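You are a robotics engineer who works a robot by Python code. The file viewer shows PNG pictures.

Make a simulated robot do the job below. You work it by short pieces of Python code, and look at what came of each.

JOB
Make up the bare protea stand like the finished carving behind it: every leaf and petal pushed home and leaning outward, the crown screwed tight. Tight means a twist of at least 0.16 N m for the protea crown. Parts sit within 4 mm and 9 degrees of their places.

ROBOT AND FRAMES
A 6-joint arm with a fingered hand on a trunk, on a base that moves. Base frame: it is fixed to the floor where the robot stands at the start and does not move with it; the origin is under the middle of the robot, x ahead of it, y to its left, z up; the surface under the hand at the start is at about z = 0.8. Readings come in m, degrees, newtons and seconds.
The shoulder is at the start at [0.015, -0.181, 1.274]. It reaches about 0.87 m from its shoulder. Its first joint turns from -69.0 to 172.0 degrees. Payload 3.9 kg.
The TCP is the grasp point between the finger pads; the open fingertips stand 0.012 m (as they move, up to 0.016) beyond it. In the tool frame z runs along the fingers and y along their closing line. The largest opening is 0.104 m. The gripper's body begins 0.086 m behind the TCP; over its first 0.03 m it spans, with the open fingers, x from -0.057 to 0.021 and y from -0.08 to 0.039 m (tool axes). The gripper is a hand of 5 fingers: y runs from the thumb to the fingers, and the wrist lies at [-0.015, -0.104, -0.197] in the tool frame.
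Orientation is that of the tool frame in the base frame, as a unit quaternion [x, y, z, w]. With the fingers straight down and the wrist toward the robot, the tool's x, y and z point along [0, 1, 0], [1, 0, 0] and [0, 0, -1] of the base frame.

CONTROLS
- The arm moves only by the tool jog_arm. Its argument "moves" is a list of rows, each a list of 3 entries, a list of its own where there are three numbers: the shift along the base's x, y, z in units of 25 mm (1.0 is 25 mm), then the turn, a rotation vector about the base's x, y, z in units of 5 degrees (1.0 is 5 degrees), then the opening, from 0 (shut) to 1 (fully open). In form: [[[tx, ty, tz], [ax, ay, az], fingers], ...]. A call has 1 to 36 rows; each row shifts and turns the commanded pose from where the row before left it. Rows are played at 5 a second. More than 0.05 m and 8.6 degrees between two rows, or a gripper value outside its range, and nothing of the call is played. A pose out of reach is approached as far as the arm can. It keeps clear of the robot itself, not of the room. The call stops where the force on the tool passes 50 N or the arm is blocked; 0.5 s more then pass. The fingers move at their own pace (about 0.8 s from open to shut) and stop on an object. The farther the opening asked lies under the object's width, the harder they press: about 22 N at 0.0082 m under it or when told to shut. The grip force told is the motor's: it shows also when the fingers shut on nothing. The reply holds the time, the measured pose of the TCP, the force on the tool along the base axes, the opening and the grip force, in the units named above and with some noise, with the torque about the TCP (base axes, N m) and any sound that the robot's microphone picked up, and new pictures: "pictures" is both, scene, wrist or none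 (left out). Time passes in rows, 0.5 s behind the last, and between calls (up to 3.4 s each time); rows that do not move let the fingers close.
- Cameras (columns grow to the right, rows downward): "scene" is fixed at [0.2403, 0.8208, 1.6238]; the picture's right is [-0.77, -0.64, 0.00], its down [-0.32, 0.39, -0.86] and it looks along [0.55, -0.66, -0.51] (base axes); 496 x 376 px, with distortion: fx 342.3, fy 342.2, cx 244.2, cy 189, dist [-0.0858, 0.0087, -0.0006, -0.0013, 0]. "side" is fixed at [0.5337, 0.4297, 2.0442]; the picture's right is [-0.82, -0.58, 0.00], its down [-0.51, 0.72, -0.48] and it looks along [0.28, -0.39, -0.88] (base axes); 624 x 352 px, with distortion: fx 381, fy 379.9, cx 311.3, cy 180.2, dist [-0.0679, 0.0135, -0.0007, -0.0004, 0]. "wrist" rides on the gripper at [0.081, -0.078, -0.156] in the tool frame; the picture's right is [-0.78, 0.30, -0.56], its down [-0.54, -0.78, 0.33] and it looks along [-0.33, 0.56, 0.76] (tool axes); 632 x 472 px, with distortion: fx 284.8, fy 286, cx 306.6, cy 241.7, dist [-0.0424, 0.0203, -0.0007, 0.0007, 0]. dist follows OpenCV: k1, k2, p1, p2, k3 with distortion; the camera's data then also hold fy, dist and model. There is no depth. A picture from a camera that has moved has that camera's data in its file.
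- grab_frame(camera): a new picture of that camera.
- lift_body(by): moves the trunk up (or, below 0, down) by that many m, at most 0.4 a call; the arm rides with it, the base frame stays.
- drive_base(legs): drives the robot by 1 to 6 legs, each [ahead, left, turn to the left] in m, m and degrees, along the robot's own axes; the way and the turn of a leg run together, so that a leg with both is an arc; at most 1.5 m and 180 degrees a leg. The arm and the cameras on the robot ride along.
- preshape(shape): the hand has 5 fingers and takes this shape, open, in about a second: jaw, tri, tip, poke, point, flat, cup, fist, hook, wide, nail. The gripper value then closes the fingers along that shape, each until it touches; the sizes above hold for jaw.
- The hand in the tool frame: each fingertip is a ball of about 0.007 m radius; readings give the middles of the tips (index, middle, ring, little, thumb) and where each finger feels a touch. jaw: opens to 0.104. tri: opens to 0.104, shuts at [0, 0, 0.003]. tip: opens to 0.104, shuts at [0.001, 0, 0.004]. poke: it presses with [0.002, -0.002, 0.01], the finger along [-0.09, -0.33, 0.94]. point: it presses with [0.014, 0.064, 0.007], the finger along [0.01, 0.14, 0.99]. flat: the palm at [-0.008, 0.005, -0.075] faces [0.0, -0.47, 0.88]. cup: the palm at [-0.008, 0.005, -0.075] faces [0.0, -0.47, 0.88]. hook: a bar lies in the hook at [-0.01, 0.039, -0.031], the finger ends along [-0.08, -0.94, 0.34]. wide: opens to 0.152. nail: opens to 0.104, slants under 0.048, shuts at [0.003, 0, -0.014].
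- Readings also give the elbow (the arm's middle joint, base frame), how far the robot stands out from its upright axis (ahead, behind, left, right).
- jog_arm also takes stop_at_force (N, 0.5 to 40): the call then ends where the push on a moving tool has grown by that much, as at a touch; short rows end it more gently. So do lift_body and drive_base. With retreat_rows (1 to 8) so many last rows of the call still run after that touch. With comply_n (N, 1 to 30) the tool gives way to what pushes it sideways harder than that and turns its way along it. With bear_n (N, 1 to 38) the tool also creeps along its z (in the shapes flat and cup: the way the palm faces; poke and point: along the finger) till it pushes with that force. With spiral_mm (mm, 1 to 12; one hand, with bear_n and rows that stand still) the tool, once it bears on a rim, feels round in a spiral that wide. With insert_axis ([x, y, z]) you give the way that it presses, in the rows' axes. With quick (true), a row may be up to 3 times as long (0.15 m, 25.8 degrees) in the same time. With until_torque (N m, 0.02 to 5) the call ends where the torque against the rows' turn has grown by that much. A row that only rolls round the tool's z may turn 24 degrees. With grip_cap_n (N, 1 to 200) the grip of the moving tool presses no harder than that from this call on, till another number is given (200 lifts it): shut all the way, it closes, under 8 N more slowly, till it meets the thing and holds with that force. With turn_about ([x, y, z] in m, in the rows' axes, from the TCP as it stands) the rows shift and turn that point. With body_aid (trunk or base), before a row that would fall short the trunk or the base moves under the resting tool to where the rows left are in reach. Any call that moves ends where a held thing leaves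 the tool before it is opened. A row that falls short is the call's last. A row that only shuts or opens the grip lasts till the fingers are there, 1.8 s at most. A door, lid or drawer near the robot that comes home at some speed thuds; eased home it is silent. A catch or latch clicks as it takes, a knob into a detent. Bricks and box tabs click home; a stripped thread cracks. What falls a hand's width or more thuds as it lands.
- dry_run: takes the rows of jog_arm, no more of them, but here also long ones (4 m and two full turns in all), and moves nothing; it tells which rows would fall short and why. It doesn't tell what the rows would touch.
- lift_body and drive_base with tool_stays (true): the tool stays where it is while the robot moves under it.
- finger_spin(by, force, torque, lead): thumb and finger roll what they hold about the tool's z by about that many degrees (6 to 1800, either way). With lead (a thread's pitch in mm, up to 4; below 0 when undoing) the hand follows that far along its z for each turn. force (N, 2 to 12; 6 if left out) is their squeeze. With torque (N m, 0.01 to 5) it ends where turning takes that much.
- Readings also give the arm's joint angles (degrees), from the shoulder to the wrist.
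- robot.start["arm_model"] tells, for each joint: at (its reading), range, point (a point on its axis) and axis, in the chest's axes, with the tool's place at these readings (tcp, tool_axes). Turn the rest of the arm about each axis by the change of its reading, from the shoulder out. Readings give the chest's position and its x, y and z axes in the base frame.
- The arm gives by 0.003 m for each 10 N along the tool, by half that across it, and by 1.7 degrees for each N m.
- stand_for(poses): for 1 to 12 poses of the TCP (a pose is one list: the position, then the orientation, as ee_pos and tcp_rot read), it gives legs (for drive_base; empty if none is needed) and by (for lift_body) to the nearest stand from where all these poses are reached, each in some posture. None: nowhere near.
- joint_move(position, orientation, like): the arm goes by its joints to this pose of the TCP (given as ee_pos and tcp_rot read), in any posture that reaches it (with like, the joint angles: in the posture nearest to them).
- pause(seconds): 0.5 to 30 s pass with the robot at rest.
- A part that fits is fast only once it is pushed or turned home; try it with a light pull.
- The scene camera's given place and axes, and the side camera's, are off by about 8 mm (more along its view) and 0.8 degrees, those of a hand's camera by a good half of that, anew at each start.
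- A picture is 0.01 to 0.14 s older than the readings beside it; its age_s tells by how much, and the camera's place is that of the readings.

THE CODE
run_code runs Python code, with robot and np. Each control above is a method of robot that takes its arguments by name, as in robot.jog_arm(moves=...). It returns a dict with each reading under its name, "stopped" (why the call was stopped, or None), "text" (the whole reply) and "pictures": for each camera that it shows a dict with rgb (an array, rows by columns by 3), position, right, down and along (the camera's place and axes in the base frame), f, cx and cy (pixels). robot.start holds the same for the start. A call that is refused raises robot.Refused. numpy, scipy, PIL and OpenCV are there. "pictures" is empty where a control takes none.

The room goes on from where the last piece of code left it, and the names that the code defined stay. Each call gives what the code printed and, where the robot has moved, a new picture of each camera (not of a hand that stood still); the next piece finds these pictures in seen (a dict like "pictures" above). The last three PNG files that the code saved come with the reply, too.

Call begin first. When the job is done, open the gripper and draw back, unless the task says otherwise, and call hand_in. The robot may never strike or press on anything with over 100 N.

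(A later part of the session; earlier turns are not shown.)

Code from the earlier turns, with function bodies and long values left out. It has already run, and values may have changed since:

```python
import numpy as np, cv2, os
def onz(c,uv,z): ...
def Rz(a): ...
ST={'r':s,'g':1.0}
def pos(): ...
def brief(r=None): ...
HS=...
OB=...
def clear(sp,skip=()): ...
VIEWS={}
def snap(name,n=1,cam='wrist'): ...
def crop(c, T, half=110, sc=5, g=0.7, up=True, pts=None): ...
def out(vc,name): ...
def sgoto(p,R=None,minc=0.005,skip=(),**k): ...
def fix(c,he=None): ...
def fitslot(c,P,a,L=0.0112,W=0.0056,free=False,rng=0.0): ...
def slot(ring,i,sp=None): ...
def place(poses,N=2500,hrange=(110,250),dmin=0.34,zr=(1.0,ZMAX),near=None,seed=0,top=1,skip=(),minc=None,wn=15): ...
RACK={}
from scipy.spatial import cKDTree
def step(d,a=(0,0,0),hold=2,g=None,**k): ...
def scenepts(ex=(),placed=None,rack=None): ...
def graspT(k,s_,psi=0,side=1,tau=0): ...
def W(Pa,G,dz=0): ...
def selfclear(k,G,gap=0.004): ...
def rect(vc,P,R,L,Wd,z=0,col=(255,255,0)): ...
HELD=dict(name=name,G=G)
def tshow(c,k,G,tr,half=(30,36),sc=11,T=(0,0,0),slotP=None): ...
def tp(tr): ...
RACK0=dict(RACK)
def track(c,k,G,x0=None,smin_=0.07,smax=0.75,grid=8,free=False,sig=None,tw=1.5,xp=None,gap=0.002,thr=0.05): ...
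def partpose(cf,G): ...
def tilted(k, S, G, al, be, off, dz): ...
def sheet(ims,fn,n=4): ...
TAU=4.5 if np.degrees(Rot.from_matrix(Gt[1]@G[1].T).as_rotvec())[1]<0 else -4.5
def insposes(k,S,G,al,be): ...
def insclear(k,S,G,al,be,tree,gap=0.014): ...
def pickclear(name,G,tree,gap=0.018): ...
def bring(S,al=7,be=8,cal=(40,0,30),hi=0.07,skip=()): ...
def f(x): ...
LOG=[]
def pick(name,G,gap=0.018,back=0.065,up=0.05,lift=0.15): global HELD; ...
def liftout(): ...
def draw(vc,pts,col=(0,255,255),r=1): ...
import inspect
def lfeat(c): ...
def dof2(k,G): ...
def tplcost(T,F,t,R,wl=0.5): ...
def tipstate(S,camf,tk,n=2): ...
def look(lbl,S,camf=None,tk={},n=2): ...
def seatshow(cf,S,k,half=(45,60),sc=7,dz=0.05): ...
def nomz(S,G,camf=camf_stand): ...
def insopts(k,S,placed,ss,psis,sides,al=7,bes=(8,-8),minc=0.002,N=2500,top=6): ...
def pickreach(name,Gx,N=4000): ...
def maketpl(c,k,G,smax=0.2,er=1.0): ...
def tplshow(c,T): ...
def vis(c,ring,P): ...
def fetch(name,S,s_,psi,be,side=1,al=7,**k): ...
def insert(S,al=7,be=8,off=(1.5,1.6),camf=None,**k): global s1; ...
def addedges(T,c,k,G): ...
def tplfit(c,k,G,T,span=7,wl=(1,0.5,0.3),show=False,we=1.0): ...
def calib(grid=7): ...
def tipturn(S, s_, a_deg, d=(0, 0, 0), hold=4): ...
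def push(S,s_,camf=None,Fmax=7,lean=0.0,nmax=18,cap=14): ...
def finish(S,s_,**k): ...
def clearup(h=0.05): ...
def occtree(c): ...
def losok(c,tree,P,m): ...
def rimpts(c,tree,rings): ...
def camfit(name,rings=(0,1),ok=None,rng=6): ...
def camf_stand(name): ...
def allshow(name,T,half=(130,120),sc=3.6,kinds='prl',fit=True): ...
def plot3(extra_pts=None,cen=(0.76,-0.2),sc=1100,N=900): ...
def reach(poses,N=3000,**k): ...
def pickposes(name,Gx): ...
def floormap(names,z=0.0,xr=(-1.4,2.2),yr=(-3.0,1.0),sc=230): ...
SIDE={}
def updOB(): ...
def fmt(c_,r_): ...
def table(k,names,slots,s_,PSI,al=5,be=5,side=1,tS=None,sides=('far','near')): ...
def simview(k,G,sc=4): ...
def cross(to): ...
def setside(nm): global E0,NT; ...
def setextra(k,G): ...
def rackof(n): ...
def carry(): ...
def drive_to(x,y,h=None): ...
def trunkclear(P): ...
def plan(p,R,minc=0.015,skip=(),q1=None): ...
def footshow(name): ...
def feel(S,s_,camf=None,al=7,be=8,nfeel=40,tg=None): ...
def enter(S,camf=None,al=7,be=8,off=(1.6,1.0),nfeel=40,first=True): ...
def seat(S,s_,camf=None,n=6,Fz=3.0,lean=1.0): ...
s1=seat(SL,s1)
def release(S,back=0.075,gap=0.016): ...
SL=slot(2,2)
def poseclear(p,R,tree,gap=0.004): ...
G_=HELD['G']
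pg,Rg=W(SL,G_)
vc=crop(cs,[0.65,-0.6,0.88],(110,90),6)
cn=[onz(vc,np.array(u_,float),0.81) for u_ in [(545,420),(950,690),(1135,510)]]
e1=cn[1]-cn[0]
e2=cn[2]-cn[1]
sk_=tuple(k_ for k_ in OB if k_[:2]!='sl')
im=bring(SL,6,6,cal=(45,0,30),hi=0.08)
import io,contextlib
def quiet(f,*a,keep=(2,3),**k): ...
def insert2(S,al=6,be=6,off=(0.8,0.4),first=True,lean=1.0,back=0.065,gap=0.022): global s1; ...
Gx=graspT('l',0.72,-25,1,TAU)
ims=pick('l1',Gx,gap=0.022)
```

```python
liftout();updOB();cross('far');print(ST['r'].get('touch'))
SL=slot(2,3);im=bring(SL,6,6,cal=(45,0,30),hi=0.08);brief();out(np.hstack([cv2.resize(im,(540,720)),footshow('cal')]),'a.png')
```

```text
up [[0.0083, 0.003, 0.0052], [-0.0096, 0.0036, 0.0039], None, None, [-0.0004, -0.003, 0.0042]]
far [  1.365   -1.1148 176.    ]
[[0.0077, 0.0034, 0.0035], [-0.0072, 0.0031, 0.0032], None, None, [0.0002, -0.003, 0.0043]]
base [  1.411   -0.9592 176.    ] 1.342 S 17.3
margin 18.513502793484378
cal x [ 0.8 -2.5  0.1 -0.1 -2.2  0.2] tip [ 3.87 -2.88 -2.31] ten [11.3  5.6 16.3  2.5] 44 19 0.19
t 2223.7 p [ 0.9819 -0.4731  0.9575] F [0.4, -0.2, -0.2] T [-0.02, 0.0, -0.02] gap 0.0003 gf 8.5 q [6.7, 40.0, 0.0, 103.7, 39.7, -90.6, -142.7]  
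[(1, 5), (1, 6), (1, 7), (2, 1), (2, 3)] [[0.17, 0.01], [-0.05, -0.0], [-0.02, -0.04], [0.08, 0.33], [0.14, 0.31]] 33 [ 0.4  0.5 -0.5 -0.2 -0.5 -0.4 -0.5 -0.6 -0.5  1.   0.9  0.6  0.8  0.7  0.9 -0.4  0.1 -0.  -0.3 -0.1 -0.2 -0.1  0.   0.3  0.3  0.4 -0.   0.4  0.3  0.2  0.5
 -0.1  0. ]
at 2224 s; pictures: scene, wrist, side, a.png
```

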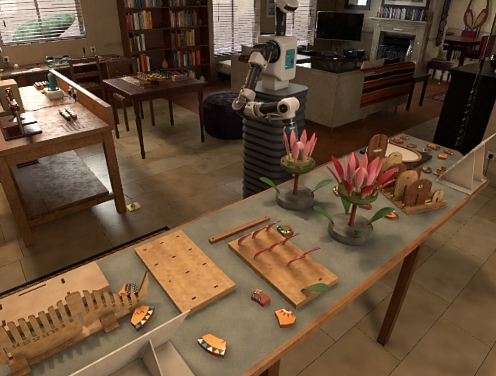

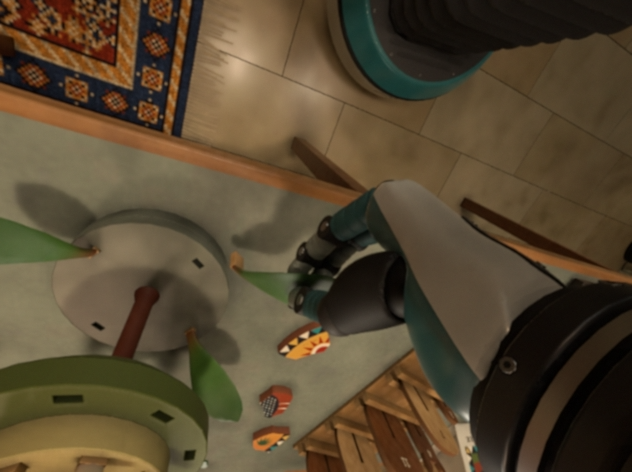

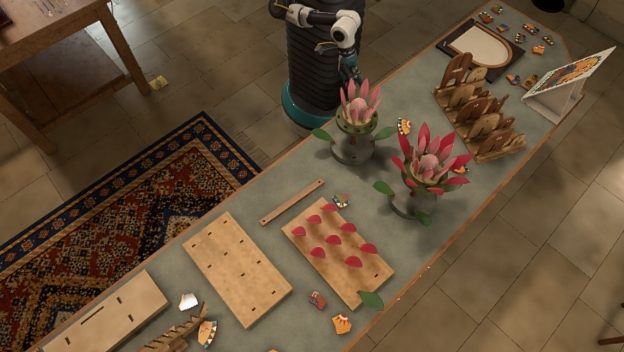

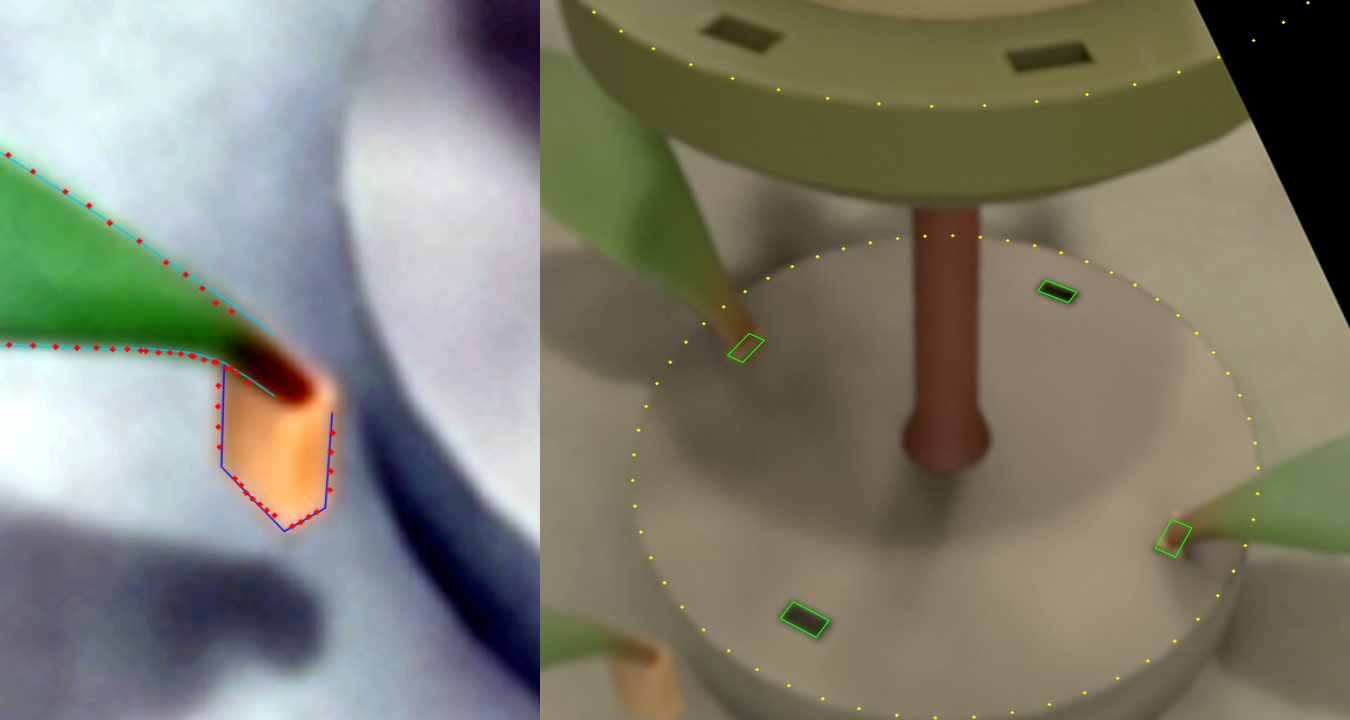

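```python
insert2(SL)
```

```text
above nom [-1.8 -0.2  8.1] tip [-1.7 -0.6  8.1] d [ 0.  -0.4] ang [ 5.9 -5.9  0.4] F [-0.19  0.3  -0.06] cc 1.35 (3, 31) 
above nom [0.9 0.9 3.8] tip [-1.1 -2.7  5.1] d [-2.1 -3.5] ang [ 4.5 -4.5  1.6] F [ 0.35 -0.47 -0.05] cc 1.37 (3, 33) 
above nom [2.1 3.8 4.7] tip [-0.  -0.1  6. ] d [-2.1 -3.7] ang [ 4.3 -4.4  1.6] F [ 0.24  0.1  -0.06] cc 1.37 (3, 28) 
above nom [2.9 3.6 2. ] tip [ 1.1 -1.1  3. ] d [-1.9 -4.5] ang [ 4.  -4.6  1.9] F [-0.34  0.12 -0.14] cc 1.37 (3, 33) 
above nom [2.8 5.  2.4] tip [1.  0.2 3.5] d [-1.9 -4.6] ang [ 4.  -4.6  2. ] F [ 0.19 -0.    0.  ] cc 1.37 (3, 31) 
feel nom [2.7 4.9 2.2] tip [-0.9  5.5  4.7] d [-3.4  0.9] ang [ 6.5 -3.4  0.2] F [-0.24 -0.1  -0.21] cc 1.34 (3, 32) 
feel nom [2.9 2.4 1.6] tip [0.4 1.3 3.2] d [-2.4 -0.9] ang [ 5.6 -4.2  0.8] F [ 0.07  0.03 -0.14] cc 1.37 (3, 32) 
feel nom [3.6 2.3 1.1] tip [2.3 0.  1.9] d [-1.4 -2.2] ang [ 5.1 -4.9  1.2] F [-0.1  -0.11 -0.09] cc 1.34 (3, 32) 
feel nom [2.7 1.5 0.3] tip [ 1.4 -0.9  1. ] d [-1.3 -2.3] ang [ 5.  -5.   1.1] F [-0.2   0.09 -0.31] cc 1.34 (3, 32) 
feel nom [ 2.5  3.  -0.5] tip [0.3 0.9 0.9] d [-2.2 -1.9] ang [ 5.1 -4.4  1.1] F [-0.   -0.04  0.09] cc 1.37 (3, 31) 
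feel nom [ 2.5  2.9 -0.5] tip [0.2 0.8 0.9] d [-2.2 -1.9] ang [ 5.2 -4.3  1.1] F [ 0.   -0.06 -0.11] cc 1.37 (3, 31) 
feel nom [ 3.3  3.3 -1.4] tip [0.5 0.1 0.4] d [-2.8 -3. ] ang [ 4.7 -4.   1.4] F [ 0.41  0.08 -0.21] cc 1.37 (3, 31) 
feel nom [ 2.5  3.  -2.8] tip [-3.6 -2.6  1.4] d [-6.1 -5.1] ang [ 3.7 -1.6  2.3] F [ 0.16  0.14 -0.05] cc 1.28 (3, 33) 
feel nom [ 3.9  4.9 -2.3] tip [-1.5  0.1  1.3] d [-5.3 -4.3] ang [ 4.1 -2.1  1.9] F [-0.19  0.06  0.08] cc 1.32 (3, 32) 
feel nom [ 5.7  4.6 -0.9] tip [2.  2.7 1.5] d [-3.5 -1.5] ang [ 5.3 -3.4  1. ] F [ 0.19 -0.08 -0.28] cc 1.29 (3, 31) 
feel nom [ 4.7  3.9 -0.6] tip [1.  2.4 1.9] d [-3.5 -1.2] ang [ 5.4 -3.3  0.9] F [-0.03  0.03 -0.42] cc 1.32 (3, 30) 
feel nom [ 4.6  2.2 -0.5] tip [0.9 0.6 1.9] d [-3.5 -1.3] ang [ 5.4 -3.4  0.9] F [ 0.15  0.09 -0.05] cc 1.29 (3, 32) 
feel nom [ 4.5  2.6 -1.3] tip [0.8 1.  1.1] d [-3.5 -1.3] ang [ 5.4 -3.4  0.9] F [-0.07  0.02 -0.42] cc 1.29 (3, 31) 
feel nom [ 4.4  1.9 -2. ] tip [0.8 1.8 0.4] d [-3.4  0.2] ang [ 6.1 -3.4  0.4] F [0.15 0.12 0.25] cc 1.27 (3, 30) 
feel nom [ 4.2  0.7 -2.5] tip [0.5 1.2 0.1] d [-3.5  0.8] ang [ 6.4 -3.3  0.2] F [-0.11 -0.07 -0.08] cc 1.29 (3, 32) 
feel nom [ 3.2 -0.1 -3.4] tip [-1.   0.3 -0.4] d [-4.   0.8] ang [ 6.4 -3.   0.2] F [ 0.24 -0.22  0.72] cc 1.25 (3, 32) 
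feel nom [ 5.4 -0.5 -3. ] tip [ 0.7 -0.1  0.3] d [-4.4  0.9] ang [ 6.4 -2.7  0.2] F [-0.03  0.04 -0.18] cc 1.3 (3, 31) 
feel nom [ 4.8 -0.  -3.5] tip [ 0.1  0.1 -0.3] d [-4.4  0.5] ang [ 6.2 -2.7  0.4] F [-0.11 -0.28  0.3 ] cc 1.3 (3, 31) 
feel nom [ 4.7  1.4 -4.2] tip [-0.1  0.3 -0.9] d [-4.6 -0.8] ang [ 5.7 -2.6  0.8] F [-0.39 -0.14 -0.02] cc 1.29 (3, 32) 
feel nom [ 5.7  0.9 -4.9] tip [ 0.1 -0.1 -1.1] d [-5.3 -0.5] ang [ 5.8 -2.1  0.7] F [-0.29 -0.05 -0.02] cc 1.33 (3, 32) 
feel nom [ 6.7  0.4 -3.6] tip [ 0.8 -1.   0.4] d [-5.6 -0.9] ang [ 5.6 -1.9  0.9] F [-0.12  0.18 -0.01] cc 1.3 (3, 33) 
feel nom [ 6.3  0.6 -2.5] tip [ 1.  -1.4  1.1] d [-5.  -1.6] ang [ 5.3 -2.3  1. ] F [-0.25 -0.25 -0.08] cc 1.35 (3, 31) 
feel nom [ 5.2  1.  -2.2] tip [ 0.8 -1.2  0.7] d [-4.2 -1.9] ang [ 5.2 -2.9  1.1] F [ 0.15 -0.08 -0.15] cc 1.33 (3, 29) 
feel nom [ 5.   1.5 -3. ] tip [ 0.5 -0.9  0.1] d [-4.4 -2. ] ang [ 5.1 -2.7  1.2] F [ 0.1  -0.1   0.09] cc 1.36 (3, 31) 
feel nom [ 4.9  0.9 -3.6] tip [ 0.2 -0.6 -0.4] d [-4.5 -1.1] ang [ 5.5 -2.6  0.9] F [ 0.07  0.01 -0.09] cc 1.31 (3, 29) 
feel nom [ 4.9  1.3 -4.4] tip [-0.1 -0.8 -1.1] d [-4.8 -1.7] ang [ 5.2 -2.5  1.1] F [-0.02  0.27  0.08] cc 1.33 (3, 32) 
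feel nom [ 4.9  1.3 -4.4] tip [-0.1 -0.9 -1. ] d [-4.8 -1.8] ang [ 5.2 -2.5  1.2] F [-0.09 -0.12 -0.33] cc 1.3 (3, 30) 
feel nom [ 5.7  1.8 -6.2] tip [ 0.1 -0.5 -2.4] d [-5.3 -1.8] ang [ 5.2 -2.1  1.1] F [-0.1   0.   -0.07] cc 1.34 (3, 31) 
feel nom [ 4.6  1.1 -4.9] tip [ 0.  -0.7 -1.8] d [-4.4 -1.4] ang [ 5.4 -2.8  0.9] F [-0.39  0.22 -0.25] cc 1.31 (3, 33) 
feel nom [ 4.2  1.6 -5.8] tip [-0.3 -0.4 -2.8] d [-4.3 -1.7] ang [ 5.3 -2.8  1.1] F [ 0.29 -0.06 -0.03] cc 1.33 (3, 30) 
feel nom [ 4.8  1.5 -7.2] tip [-0.2 -0.5 -3.8] d [-4.8 -1.6] ang [ 5.3 -2.5  1. ] F [ 0.01  0.12 -0.21] cc 1.29 (3, 30) 
feel nom [ 5.4  0.5 -7.8] tip [ 0.2 -0.7 -3.9] d [-5.1 -0.9] ang [ 3.4 -0.3  0.7] F [-0.16  0.44 -0.4 ] cc 1.3 (1, 30) 
feel nom [ 4.9  2.2 -9.1] tip [-0.2 -0.  -5. ] d [-5.1 -2.1] ang [0.9 1.6 1. ] F [ 0.05 -0.06 -0.32] cc 1.29 (1, 30) 
feel nom [  4.9   1.8 -10.7] tip [-0.2 -0.1 -6.1] d [-5.4 -1.9] ang [-0.8  4.   0.9] F [ 0.25 -0.    0.18] cc 1.33 (1, 29) 
feel nom [  4.9   1.7 -10.6] tip [-0.3 -0.2 -6. ] d [-5.4 -1.9] ang [-0.8  4.   0.9] F [0.58 0.11 0.58] cc 1.34 (1, 29) 
feel nom [ 4.4  1.5 -9.6] tip [-0.1 -0.3 -5.6] d [-4.7 -1.8] ang [-0.7  3.3  0.8] F [ 0.35 -0.02  0.51] cc 1.33 (1, 30) 
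feel nom [  4.6   1.1 -10.3] tip [ 0.1 -0.2 -6.4] d [-4.7 -1.3] ang [-0.4  3.4  0.6] F [ 0.81 -0.03  0.75] cc 1.33 (1, 29) 
feel nom [  3.6   0.5 -10. ] tip [-0.3 -0.4 -6.6] d [-4.  -0.9] ang [-0.3  2.9  0.4] F [0.61 0.03 0.66] cc 1.33 (1, 28) 
feel nom [ 2.7 -1.3 -9. ] tip [-0.5 -0.7 -6.3] d [-3.3  0.6] ang [ 0.4  2.4 -0. ] F [-0.26  0.56 -0.01] cc 1.35 (1, 27) 
feel nom [ 3.3 -1.4 -9.3] tip [-0.2 -0.4 -6.4] d [-3.6  1. ] ang [ 0.6  2.6 -0.1] F [-0.04  0.07  0.17] cc 1.35 (1, 29) 
False
at 2288 s; pictures: scene, wrist, side, a.png
```

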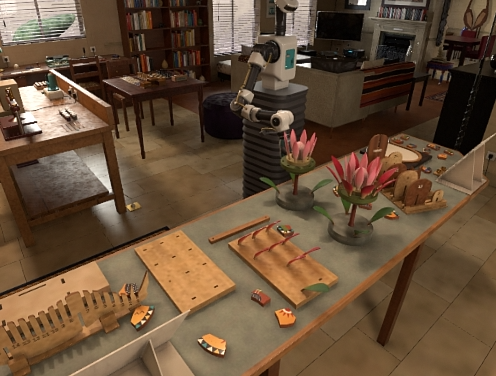

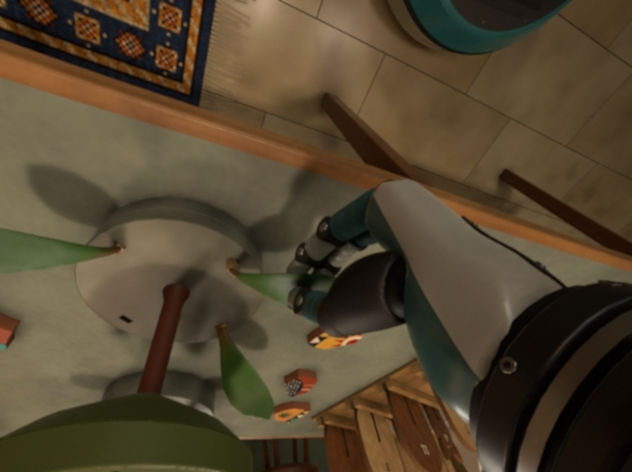

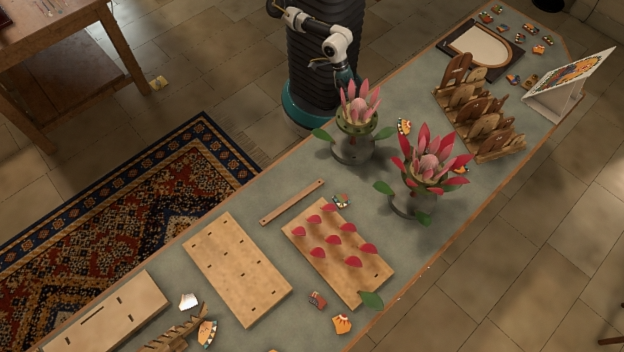

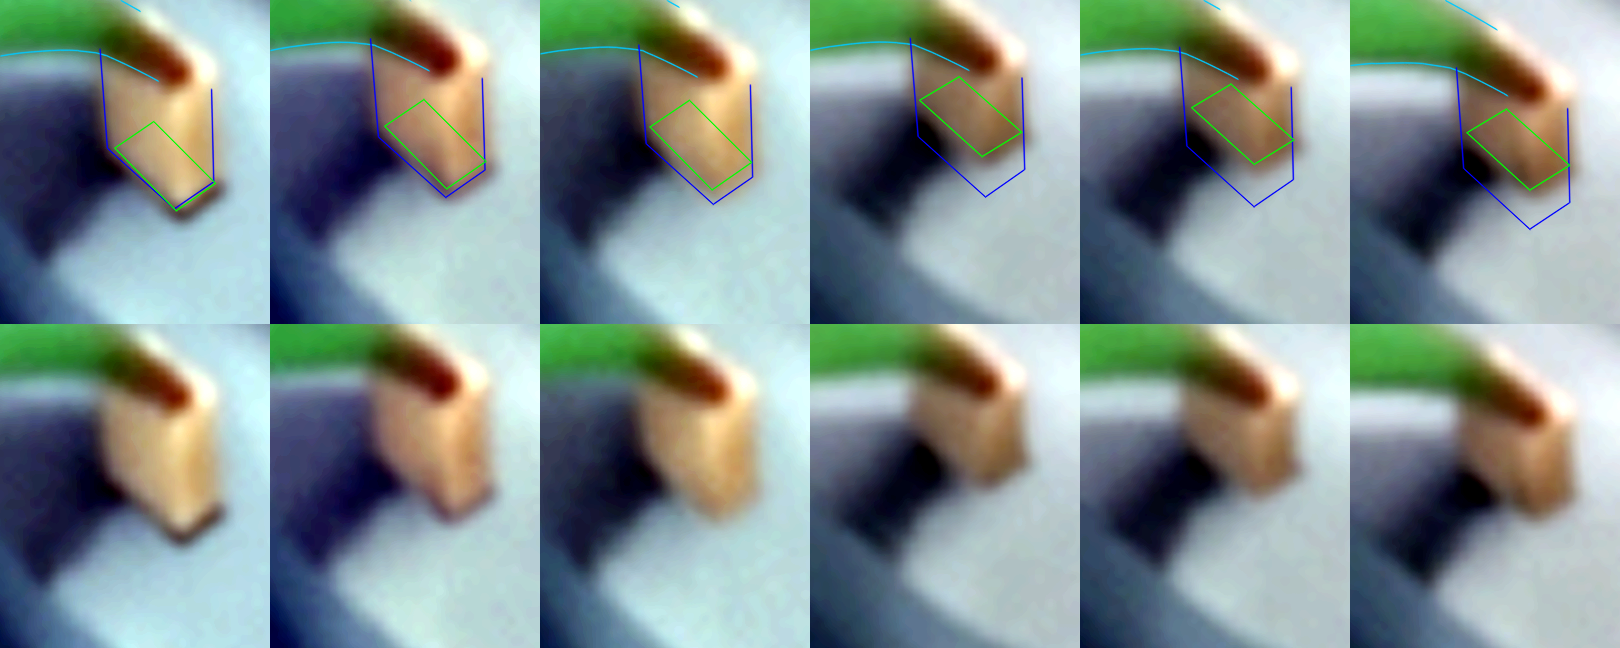

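```python
def deepen(S,s_,camf=None,n=8,zto=-9.5):
    for i in range(n):
        a=np.clip(-s_['ang']*0.7,-2.5,2.5)*(np.abs(s_['ang'])>1.0)*[1,1,0];F=s_['F']
        if s_['tip'][2]<zto and np.abs(s_['ang'][:2]).max()<1.6: break
        tipturn(S,s_,a,(0,0,-1.1 if F[2]<0.9 else 0),hold=3);s_=look('deep',S,camf)
    return s_
def feel(S,s_,camf=None,al=7,be=8,nfeel=45,tg=None):
    Ra=Rz(S[1]);sg=np.array([np.sign(al),np.sign(be)]);s_['ok']=False;L=lambda l:look(l,S,camf);tg=np.array(HELD['tg'] if tg is None else tg,float);nc=0;b0=s_['tip'][2]-s_['nom'][2]
    for i in range(nfeel):
        F=s_['F'][2];z=s_['tip'][2];bent=z-s_['nom'][2]-b0
        if z>1.8: b0+=bent;bent=0
        if z<-3.5 and F<0.7:
            s_=deepen(S,s_,camf,n=10);s_['ok']=s_['tip'][2]<-7;return s_
        if (s_['tip'][0]<tg[0]-4.5 and z>-3) or (bent>5 and z>-3): print('skidded');break
        free=F<0.55 and (bent<2.0 or z<-1.2);e=tg-s_['tip'][:2];lat=np.clip(e*0.6,-1.2,1.2)*(np.abs(e)>0.4)
        if free: d=np.r_[lat*(z>-0.8),-0.75*(np.abs(e).max()<1.5 or z<-0.8)]
        else:
            if np.abs(e).max()<1.0: nc+=1;tg=tg+np.array([-0.4*(nc<6),-0.5])*sg
            d=np.r_[lat+np.array([-0.3,-0.3])*sg*(np.abs(e).max()<1.0),min(0.4+0.3*max(F,bent,0.5),1.3)]
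            if nc>8: break
        step(Ra@d,hold=5);s_=L('feel');s_['ok']=False
    return s_
def home(S,lean=1.0,back=0.065,gap=0.022,zmin=-15.3):
    global s1
    s1=quiet(push,S,s1,None,Fmax=3.0,lean=0.8*lean,cap=11,keep=(0,3));s1=quiet(seat,S,s1,n=4,lean=lean,keep=(0,3))
    if s1['tip'][2]<zmin: out(release(S,back=back,gap=gap),'b.png')
    else: print('NOT released');sheet(LOG[-7:],'b.png',7)
def insert2(S,al=6,be=6,off=(0.6,0.3),first=True,**k):
    global s1
    s1=quiet(enter,S,None,al,be,off=off,first=first,nfeel=45);print(s1['ok']);sheet(LOG[-1::-3][::-1][-6:],'a.png',6)
    if s1['ok']: home(S,**k)
LOG.clear();s1=deepen(SL,s1)
if s1['tip'][2]<-8: home(SL)
```

```text
deep nom [ 1.9 -0.4 -9.8] tip [ 0.2 -0.6 -8.5] d [-1.7 -0.2] ang [ 0.  -0.5  0.3] F [0.54 0.36 0.06] cc 1.29 (1, 28) 
deep nom [  2.4  -0.8 -11.6] tip [ 0.2 -0.8 -9.8] d [-2.2 -0. ] ang [ 0.1 -0.2  0.2] F [ 0.06  0.08 -0.45] cc 1.26 (1, 30) 
... 4 more
push nom [  2.8   0.1 -18.1] tip [ -0.8  -0.7 -15.2] d [-3.6 -0.8] ang [-0.2  0.8  0.4] F [1.06 0.15 2.17] cc 1.17 (1, 32) 
push nom [  3.1  -1.1 -19.3] tip [ -0.5  -0.5 -16.5] d [-3.6  0.7] ang [ 0.4  0.8 -0.2] F [2.14 0.2  2.56] cc 1.16 (1, 28) 
push nom [  3.3  -0.6 -20.4] tip [ -1.1  -0.5 -17. ] d [-4.3  0.1] ang [0.1 1.4 0.1] F [2.92 0.18 4.54] cc 1.16 (1, 30) 
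seat nom [  3.2  -0.1 -19.8] tip [ -0.5  -0.2 -16.9] d [-3.6 -0.1] ang [0.  0.8 0.2] F [2.77 0.54 3.84] cc 1.15 (1, 30) 
seat nom [  3.1  -0.4 -19.7] tip [ -0.7   0.1 -16.7] d [-3.7  0.5] ang [ 0.3  0.9 -0. ] F [2.85 0.37 3.88] cc 1.08 (1, 28) 
seat nom [  1.4  -0.4 -19.1] tip [ -0.9  -0.8 -17.3] d [-2.3 -0.4] ang [-0.1 -0.1  0.3] F [2.8  0.16 3.45] cc 1.15 (1, 23) 
seat nom [  1.7  -0.5 -19.3] tip [ -0.8  -1.1 -17.4] d [-2.4 -0.6] ang [-0.2  0.   0.3] F [2.61 0.14 3.19] cc 1.13 (1, 25)
at 2307 s; pictures: scene, wrist, side, b.png
```

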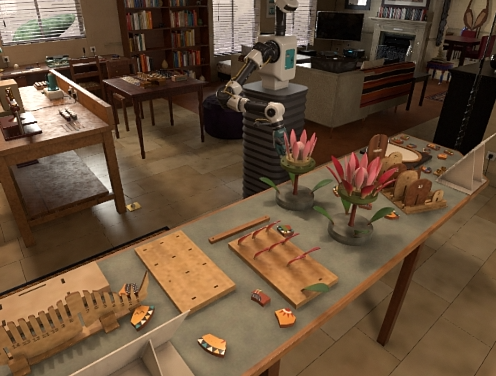

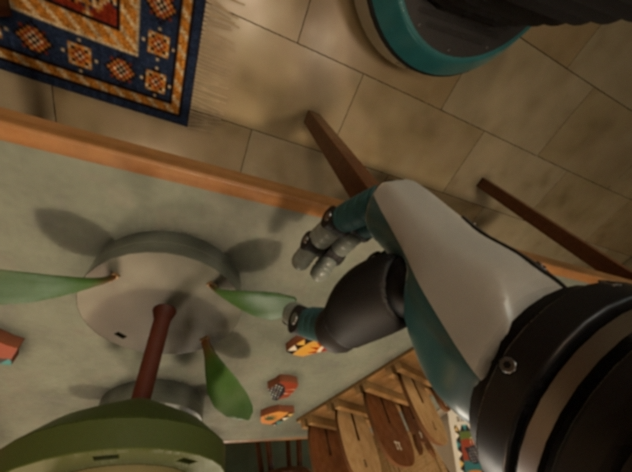

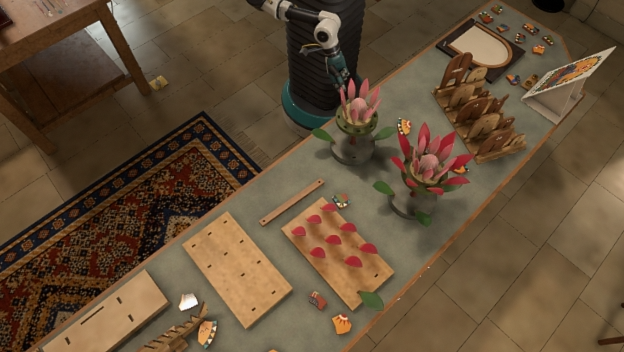

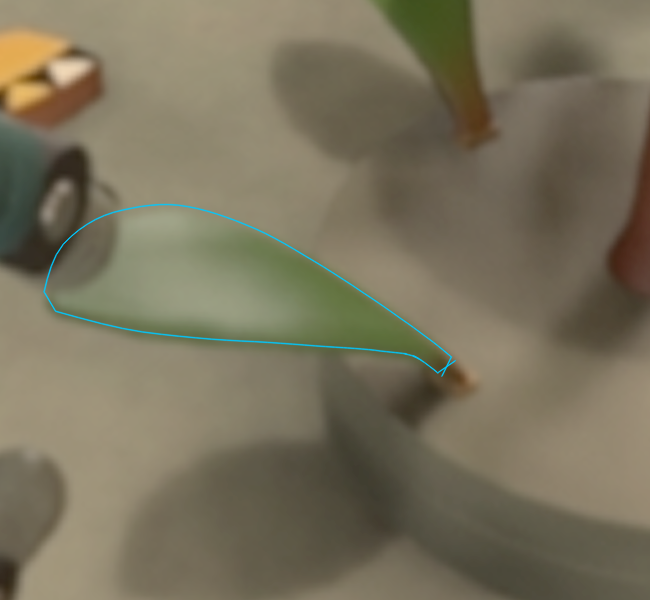

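```python
print(clearup(0.08));tS=cKDTree(scenepts(rack={}))
for s_ in (0.6,0.68):
    for ps_ in (22,28,35):
        g_=graspT('l',s_,ps_,1,TAU);setside('far');a_=(round(insclear('l',slot(2,1),g_,6,6,tS,gap=0.022)*1000),reach(insposes('l',slot(2,1),g_,6,6)))
        setside('near');print(s_,ps_,round(selfclear('l',g_)*1000),a_,round(pickclear('l3',g_,cKDTree(scenepts(['l3'],placed={})),gap=0.022)*1000),reach(pickposes('l3',g_)))
setside('far');cross('near')
```

```text
(np.float64(0.04110857089196764), 'ol1')
0.6 22 8 (15, 22) 42 10
0.6 28 8 (28, 22) 41 9
0.6 35 9 (27, 22) 40 7
0.68 22 8 (14, 22) 50 11
0.68 28 8 (33, 22) 49 8
0.68 35 8 (35, 22) 48 5
near [  0.0256  -0.1045 -10.3   ]
at 2348 s; pictures: scene, wrist, side
```

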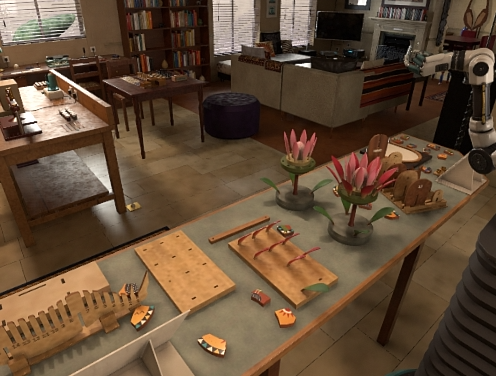

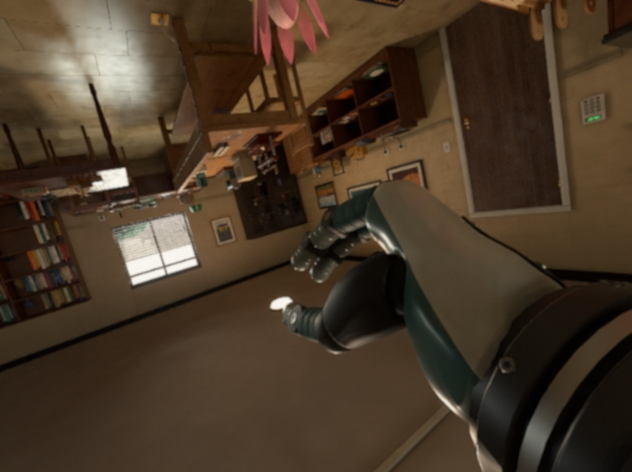

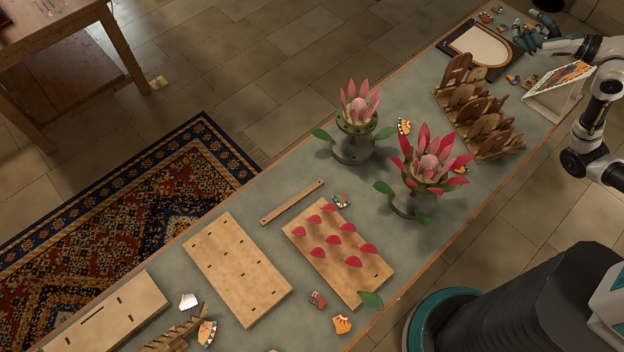

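```python
psrc=inspect.getsource(pick).replace("    r=goto(pos()+[0,0,0.024]","    step((0,0,0),hold=3);snap('pkg',4)\n    r=goto(pos()+[0,0,0.024]").replace("gap=gap,sig=np.array([2,2,0.5","gap=gap,smax=0.97,sig=np.array([2,2,0.5").replace("tr=track(c,k,G,grid=5,tw=0)","tr=track(c,k,G,grid=5,tw=0,smax=0.97)")
import linecache
def define(src_,nm):
    linecache.cache[nm]=(len(src_),None,src_.splitlines(True),nm);exec(compile(src_,nm,'exec'),globals())
define(psrc,'def_pick')
Gx=graspT('l',0.66,27,1,TAU);ims=pick('l3',Gx,gap=0.022)
step((0,0,0),hold=3);snap('pkl',4);sheet(ims,'a.png',3);out(cv2.resize(VIEWS['pkg']['rgb'][150:400,150:450],None,fx=4,fy=4,interpolation=cv2.INTER_CUBIC),'b.png')
```

```text
Traceback (most recent call last):
  File "code182", line 6, in <module>
    Gx=graspT('l',0.66,27,1,TAU);ims=pick('l3',Gx,gap=0.022)
                                     ~~~~^^^^^^^^^^^^^^^^^^^
  File "code83", line 4, in goto_pl
    if pl is None: raise RuntimeError('no place')
                   ^^^^^^^^^^^^^^^^^^^^^^^^^^^^^^
RuntimeError: no place
at 2349 s; pictures: scene, wrist, side
```

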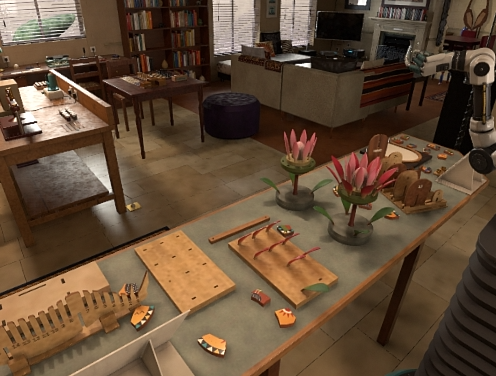

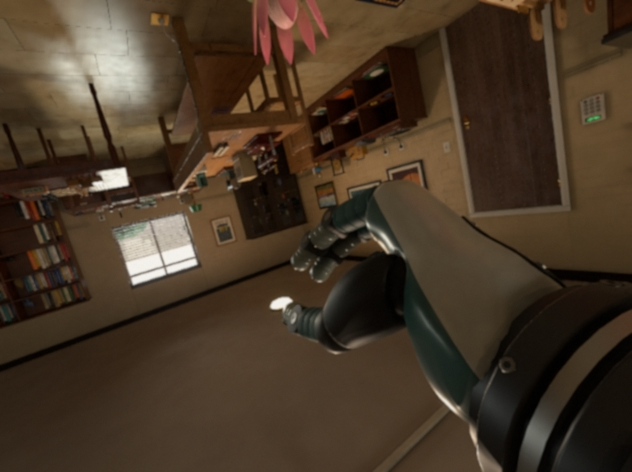

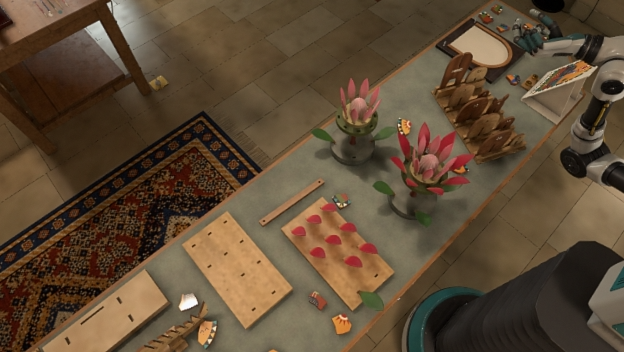

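```python
pg,Rg=W(RACK['l3'],Gx);pre=pg-0.065*Rg[:,2]
for ym in (0.5,0.6):
    SIDE['ymax']=ym
    for up_,lift_ in ((0.05,0.15),(0.03,0.08),(0.015,0.06)):
        pl=place([(pre+[0,0,up_],Rg),(pg,Rg),(pg+[0,0,lift_],Rg)],N=8000,wn=3);print(ym,up_,lift_,None if pl is None else (np.round([pl[k_] for k_ in 'xyhzS'],2),np.round(pl['q'][0]),np.round(pl['q'][2])))
```

```text
0.5 0.05 0.15 None
0.5 0.03 0.08 (array([ 0.05,  0.45, 12.2 ,  1.34,  4.16]), array([   2.,   -2.,    0.,  112.,  -27., -108., -142.]), array([   7.,    8.,    0.,  108.,  -16., -111., -140.]))
0.5 0.015 0.06 (array([ 0.12,  0.49, 11.04,  1.34,  6.58]), array([ -12.,    1.,    0.,  122.,  -23., -106., -141.]), array([  -8.,   14.,    0.,  119.,  -10., -108., -135.]))
0.6 0.05 0.15 (array([  0.08,   0.59, -10.2 ,   1.34,   4.76]), array([  13.,   -2.,    0.,  103.,  -23., -103., -162.]), array([  25.,    4.,    0.,   99.,  -17., -110., -164.]))
0.6 0.03 0.08 (array([  0.19,   0.6 , -10.2 ,   1.34,  10.19]), array([  -6.,    4.,    0.,  121.,  -18., -103., -160.]), array([   2.,   11.,    0.,  115.,  -10., -105., -158.]))
0.6 0.015 0.06 (array([  0.19,   0.6 , -10.2 ,   1.34,  11.46]), array([  -7.,    3.,    0.,  119.,  -18., -100., -159.]), array([   1.,   11.,    0.,  112.,  -10., -101., -157.]))
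at 2349 s; pictures: none, as the robot has not moved
```

```python
SIDE['ymax']=0.55
ims=pick('l3',Gx,gap=0.022,up=0.03,lift=0.08)
step((0,0,0),hold=3);snap('pkl',4);sheet(ims,'a.png',3);out(cv2.resize(VIEWS['pkg']['rgb'][150:400,150:450],None,fx=4,fy=4,interpolation=cv2.INTER_CUBIC),'b.png')
```

```text
base [0.1542 0.545  6.5   ] 1.342 S 5.3
pre 0.13 x [-2.3 -0.3 -0.1 -0.2 -0.1  0.2] tip [-2.18 -1.19 -0.4 ] ten [11.3  5.6 16.3  2.5] 39 0 0.24
at x [ 0.5  0.2  0.1  0.1  0.4 -0.4] tip [0.07 0.7  0.47] ten [11.3  5.6 16.3  2.5] 23 0 0.21
grip 8.5 [ 0.03 -0.05  0.44] [[0.0079, 0.0028, 0.0027], [-0.0083, 0.0037, 0.0032], None, None, [0.0003, -0.0044, 0.004]]
out [[0.0075, 0.0035, 0.003], [-0.0074, 0.0027, 0.0044], None, None, [0.0004, -0.0041, 0.0032]]
lifted x [ 0.   0.1  0.4 -1.2  0.9 -0.6] tip [-1.22 -0.84  1.32] ten [11.3  5.6 16.3  2.5] 30 0 0.22
at 2379 s; pictures: scene, wrist, side, a.png, b.png
```

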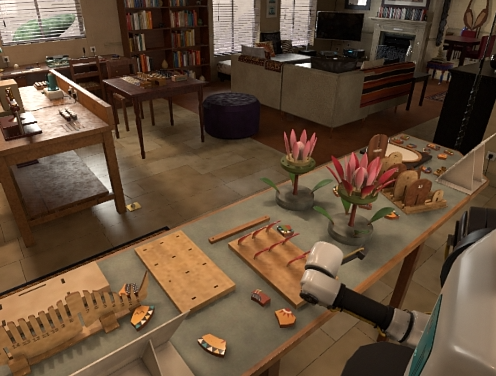

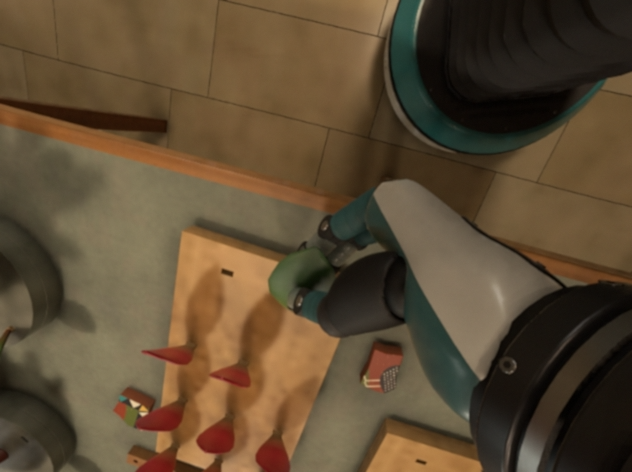

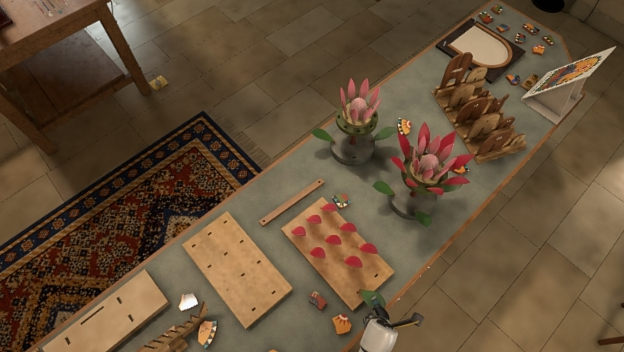

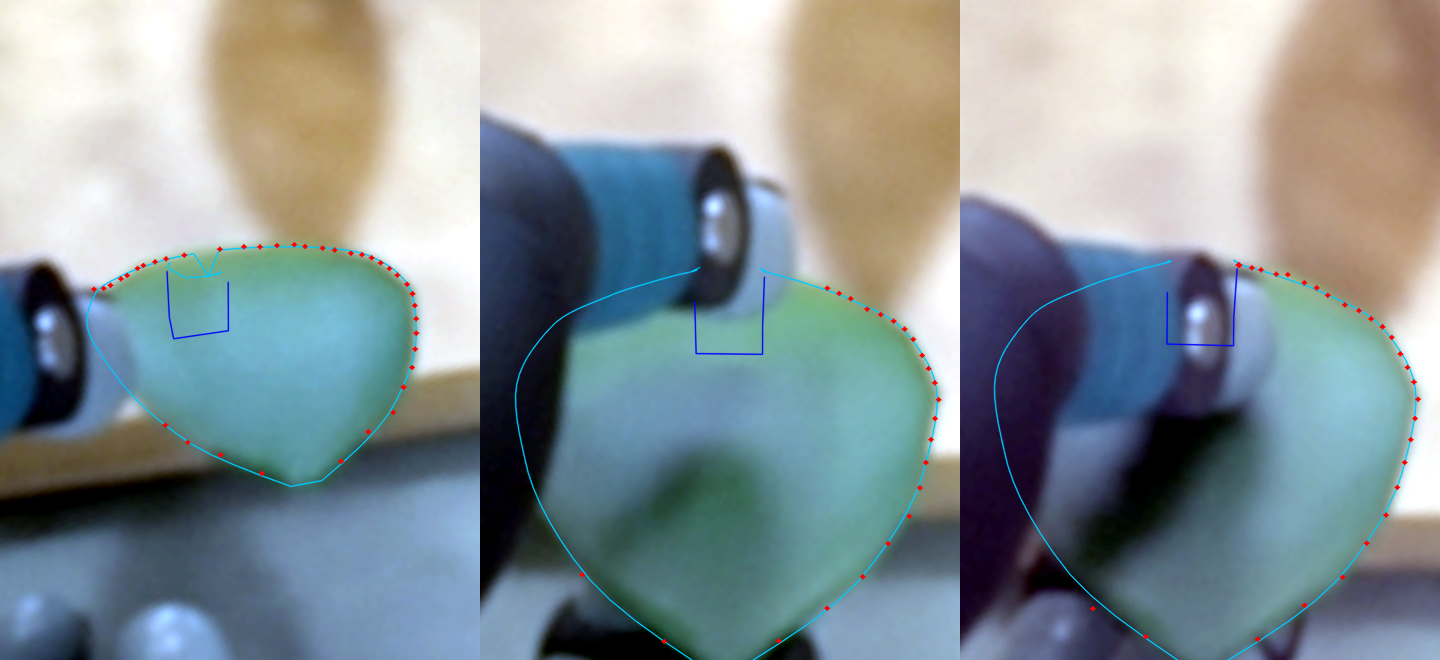

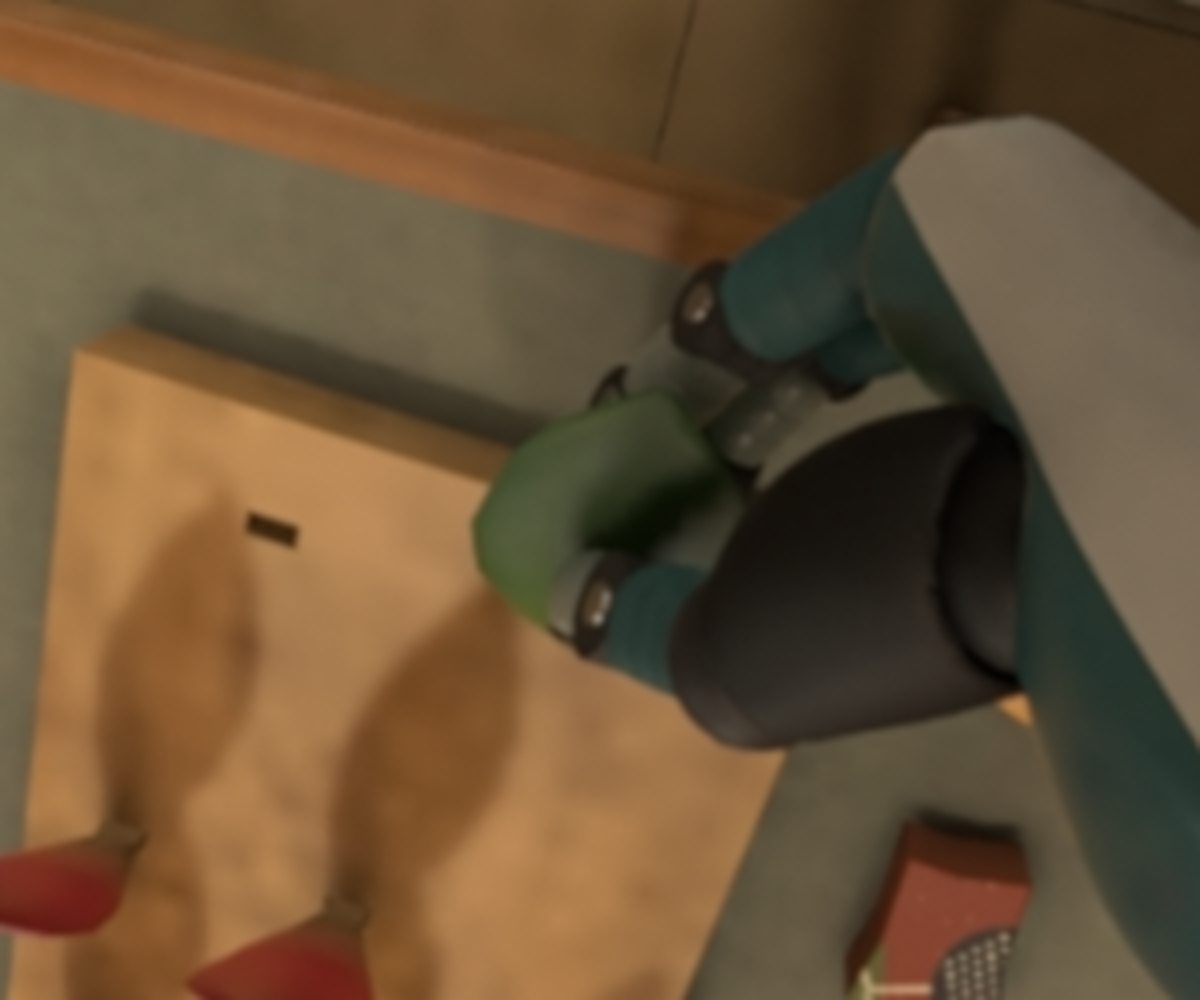

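```python
rk=HELD['rk'];Rk=Rz(rk[1]);sgoto(pos()+Rk@[0.0,-0.035,0.02],minc=-0.02);step((0,0,0),hold=3);cB=fix(snap('rkB',4))
Pl3=rk[0];Pl2=Pl3+(RACK0['l2'][0]-RACK0['l3'][0])
def findslot(c,P,a,rng=6):
    xx,sc_=fitslot(c,P,a,0.012,0.006,rng=rng);return P+np.r_[xx,0]/1000,sc_
(a2,s2_),(a3,s3_)=findslot(cB,Pl2,rk[1]),findslot(cB,Pl3,rk[1]);print((a2-Pl2)*1000,(a3-Pl3)*1000,s2_,s3_,Rk.T@(a2-a3)*1000)
cA=fix(VIEWS['pkg']);b2,_=findslot(cA,Pl2,rk[1]);b3=b2+(a3-a2)
def btrack(c,k,G,x0=None,grid=3,sig=None):
    return track(c,k,G,x0=x0,grid=grid,tw=0,smin_=0.15,smax=0.985,sig=np.array([0.7,0.7,0.7,3,4,3]) if sig is None else sig)
G_=HELD['G'];trA=btrack(VIEWS['pkg'],'l',G_);tp(trA)
Pp,Rp=partpose(cA,G_);true0=Rp.T@(b3-Pp)*1000;est0=trA['t']*1000;print('true base',np.round(true0,2),'est base',np.round(est0,2))
for nm in ('pk','pk2','pkl','rkB'): tp(btrack(VIEWS[nm],'l',G_))
vc=crop(cB,(a2+a3)/2,(70,50),7)
for P_ in (a2,a3): rect(vc,P_,Rk,0.012,0.006,col=(0,255,0))
out(vc['rgb'],'a.png');out(tshow(VIEWS['pkg'],'l',G_,trA,half=(50,55),sc=8,T=G_[0]),'b.png')
```

```text
[-3.8912  0.5389  0.    ] [-3.32   -1.4226  0.    ] 27.78726473664847 8.898237956136558 [ 0.1266 78.467   0.    ]
x [-0.4  0.2  0.2 -1.4  0.9  0.5] tip [-1.62 -2.24  1.09] ten [11.3  5.6 16.3  2.5] 29 0 0.12
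true base [0.5  1.14 0.98] est base [-1.36 -1.84  1.08]
x [ 0.2  0.2 -0.1 -1.   1.  -0.6] tip [-1.06 -0.44  0.92] ten [11.3  5.6 16.3  2.5] 29 0 0.13
x [-0.3  0.2  0.1 -1.7  1.1 -0.3] tip [-1.72 -1.76  1.19] ten [11.3  5.6 16.3  2.5] 30 0 0.19
x [-0.3  0.2  0.1 -1.9  1.2 -0.2] tip [-1.88 -2.13  1.3 ] ten [11.3  5.6 16.3  2.5] 29 0 0.19
x [-0.1  0.2  0.  -4.5  0.4 -2.2] tip [-0.73 -3.51  0.49] ten [11.3  5.6 16.3  2.5] 27 0 0.2
at 2381 s; pictures: scene, wrist, side, a.png, b.png
```

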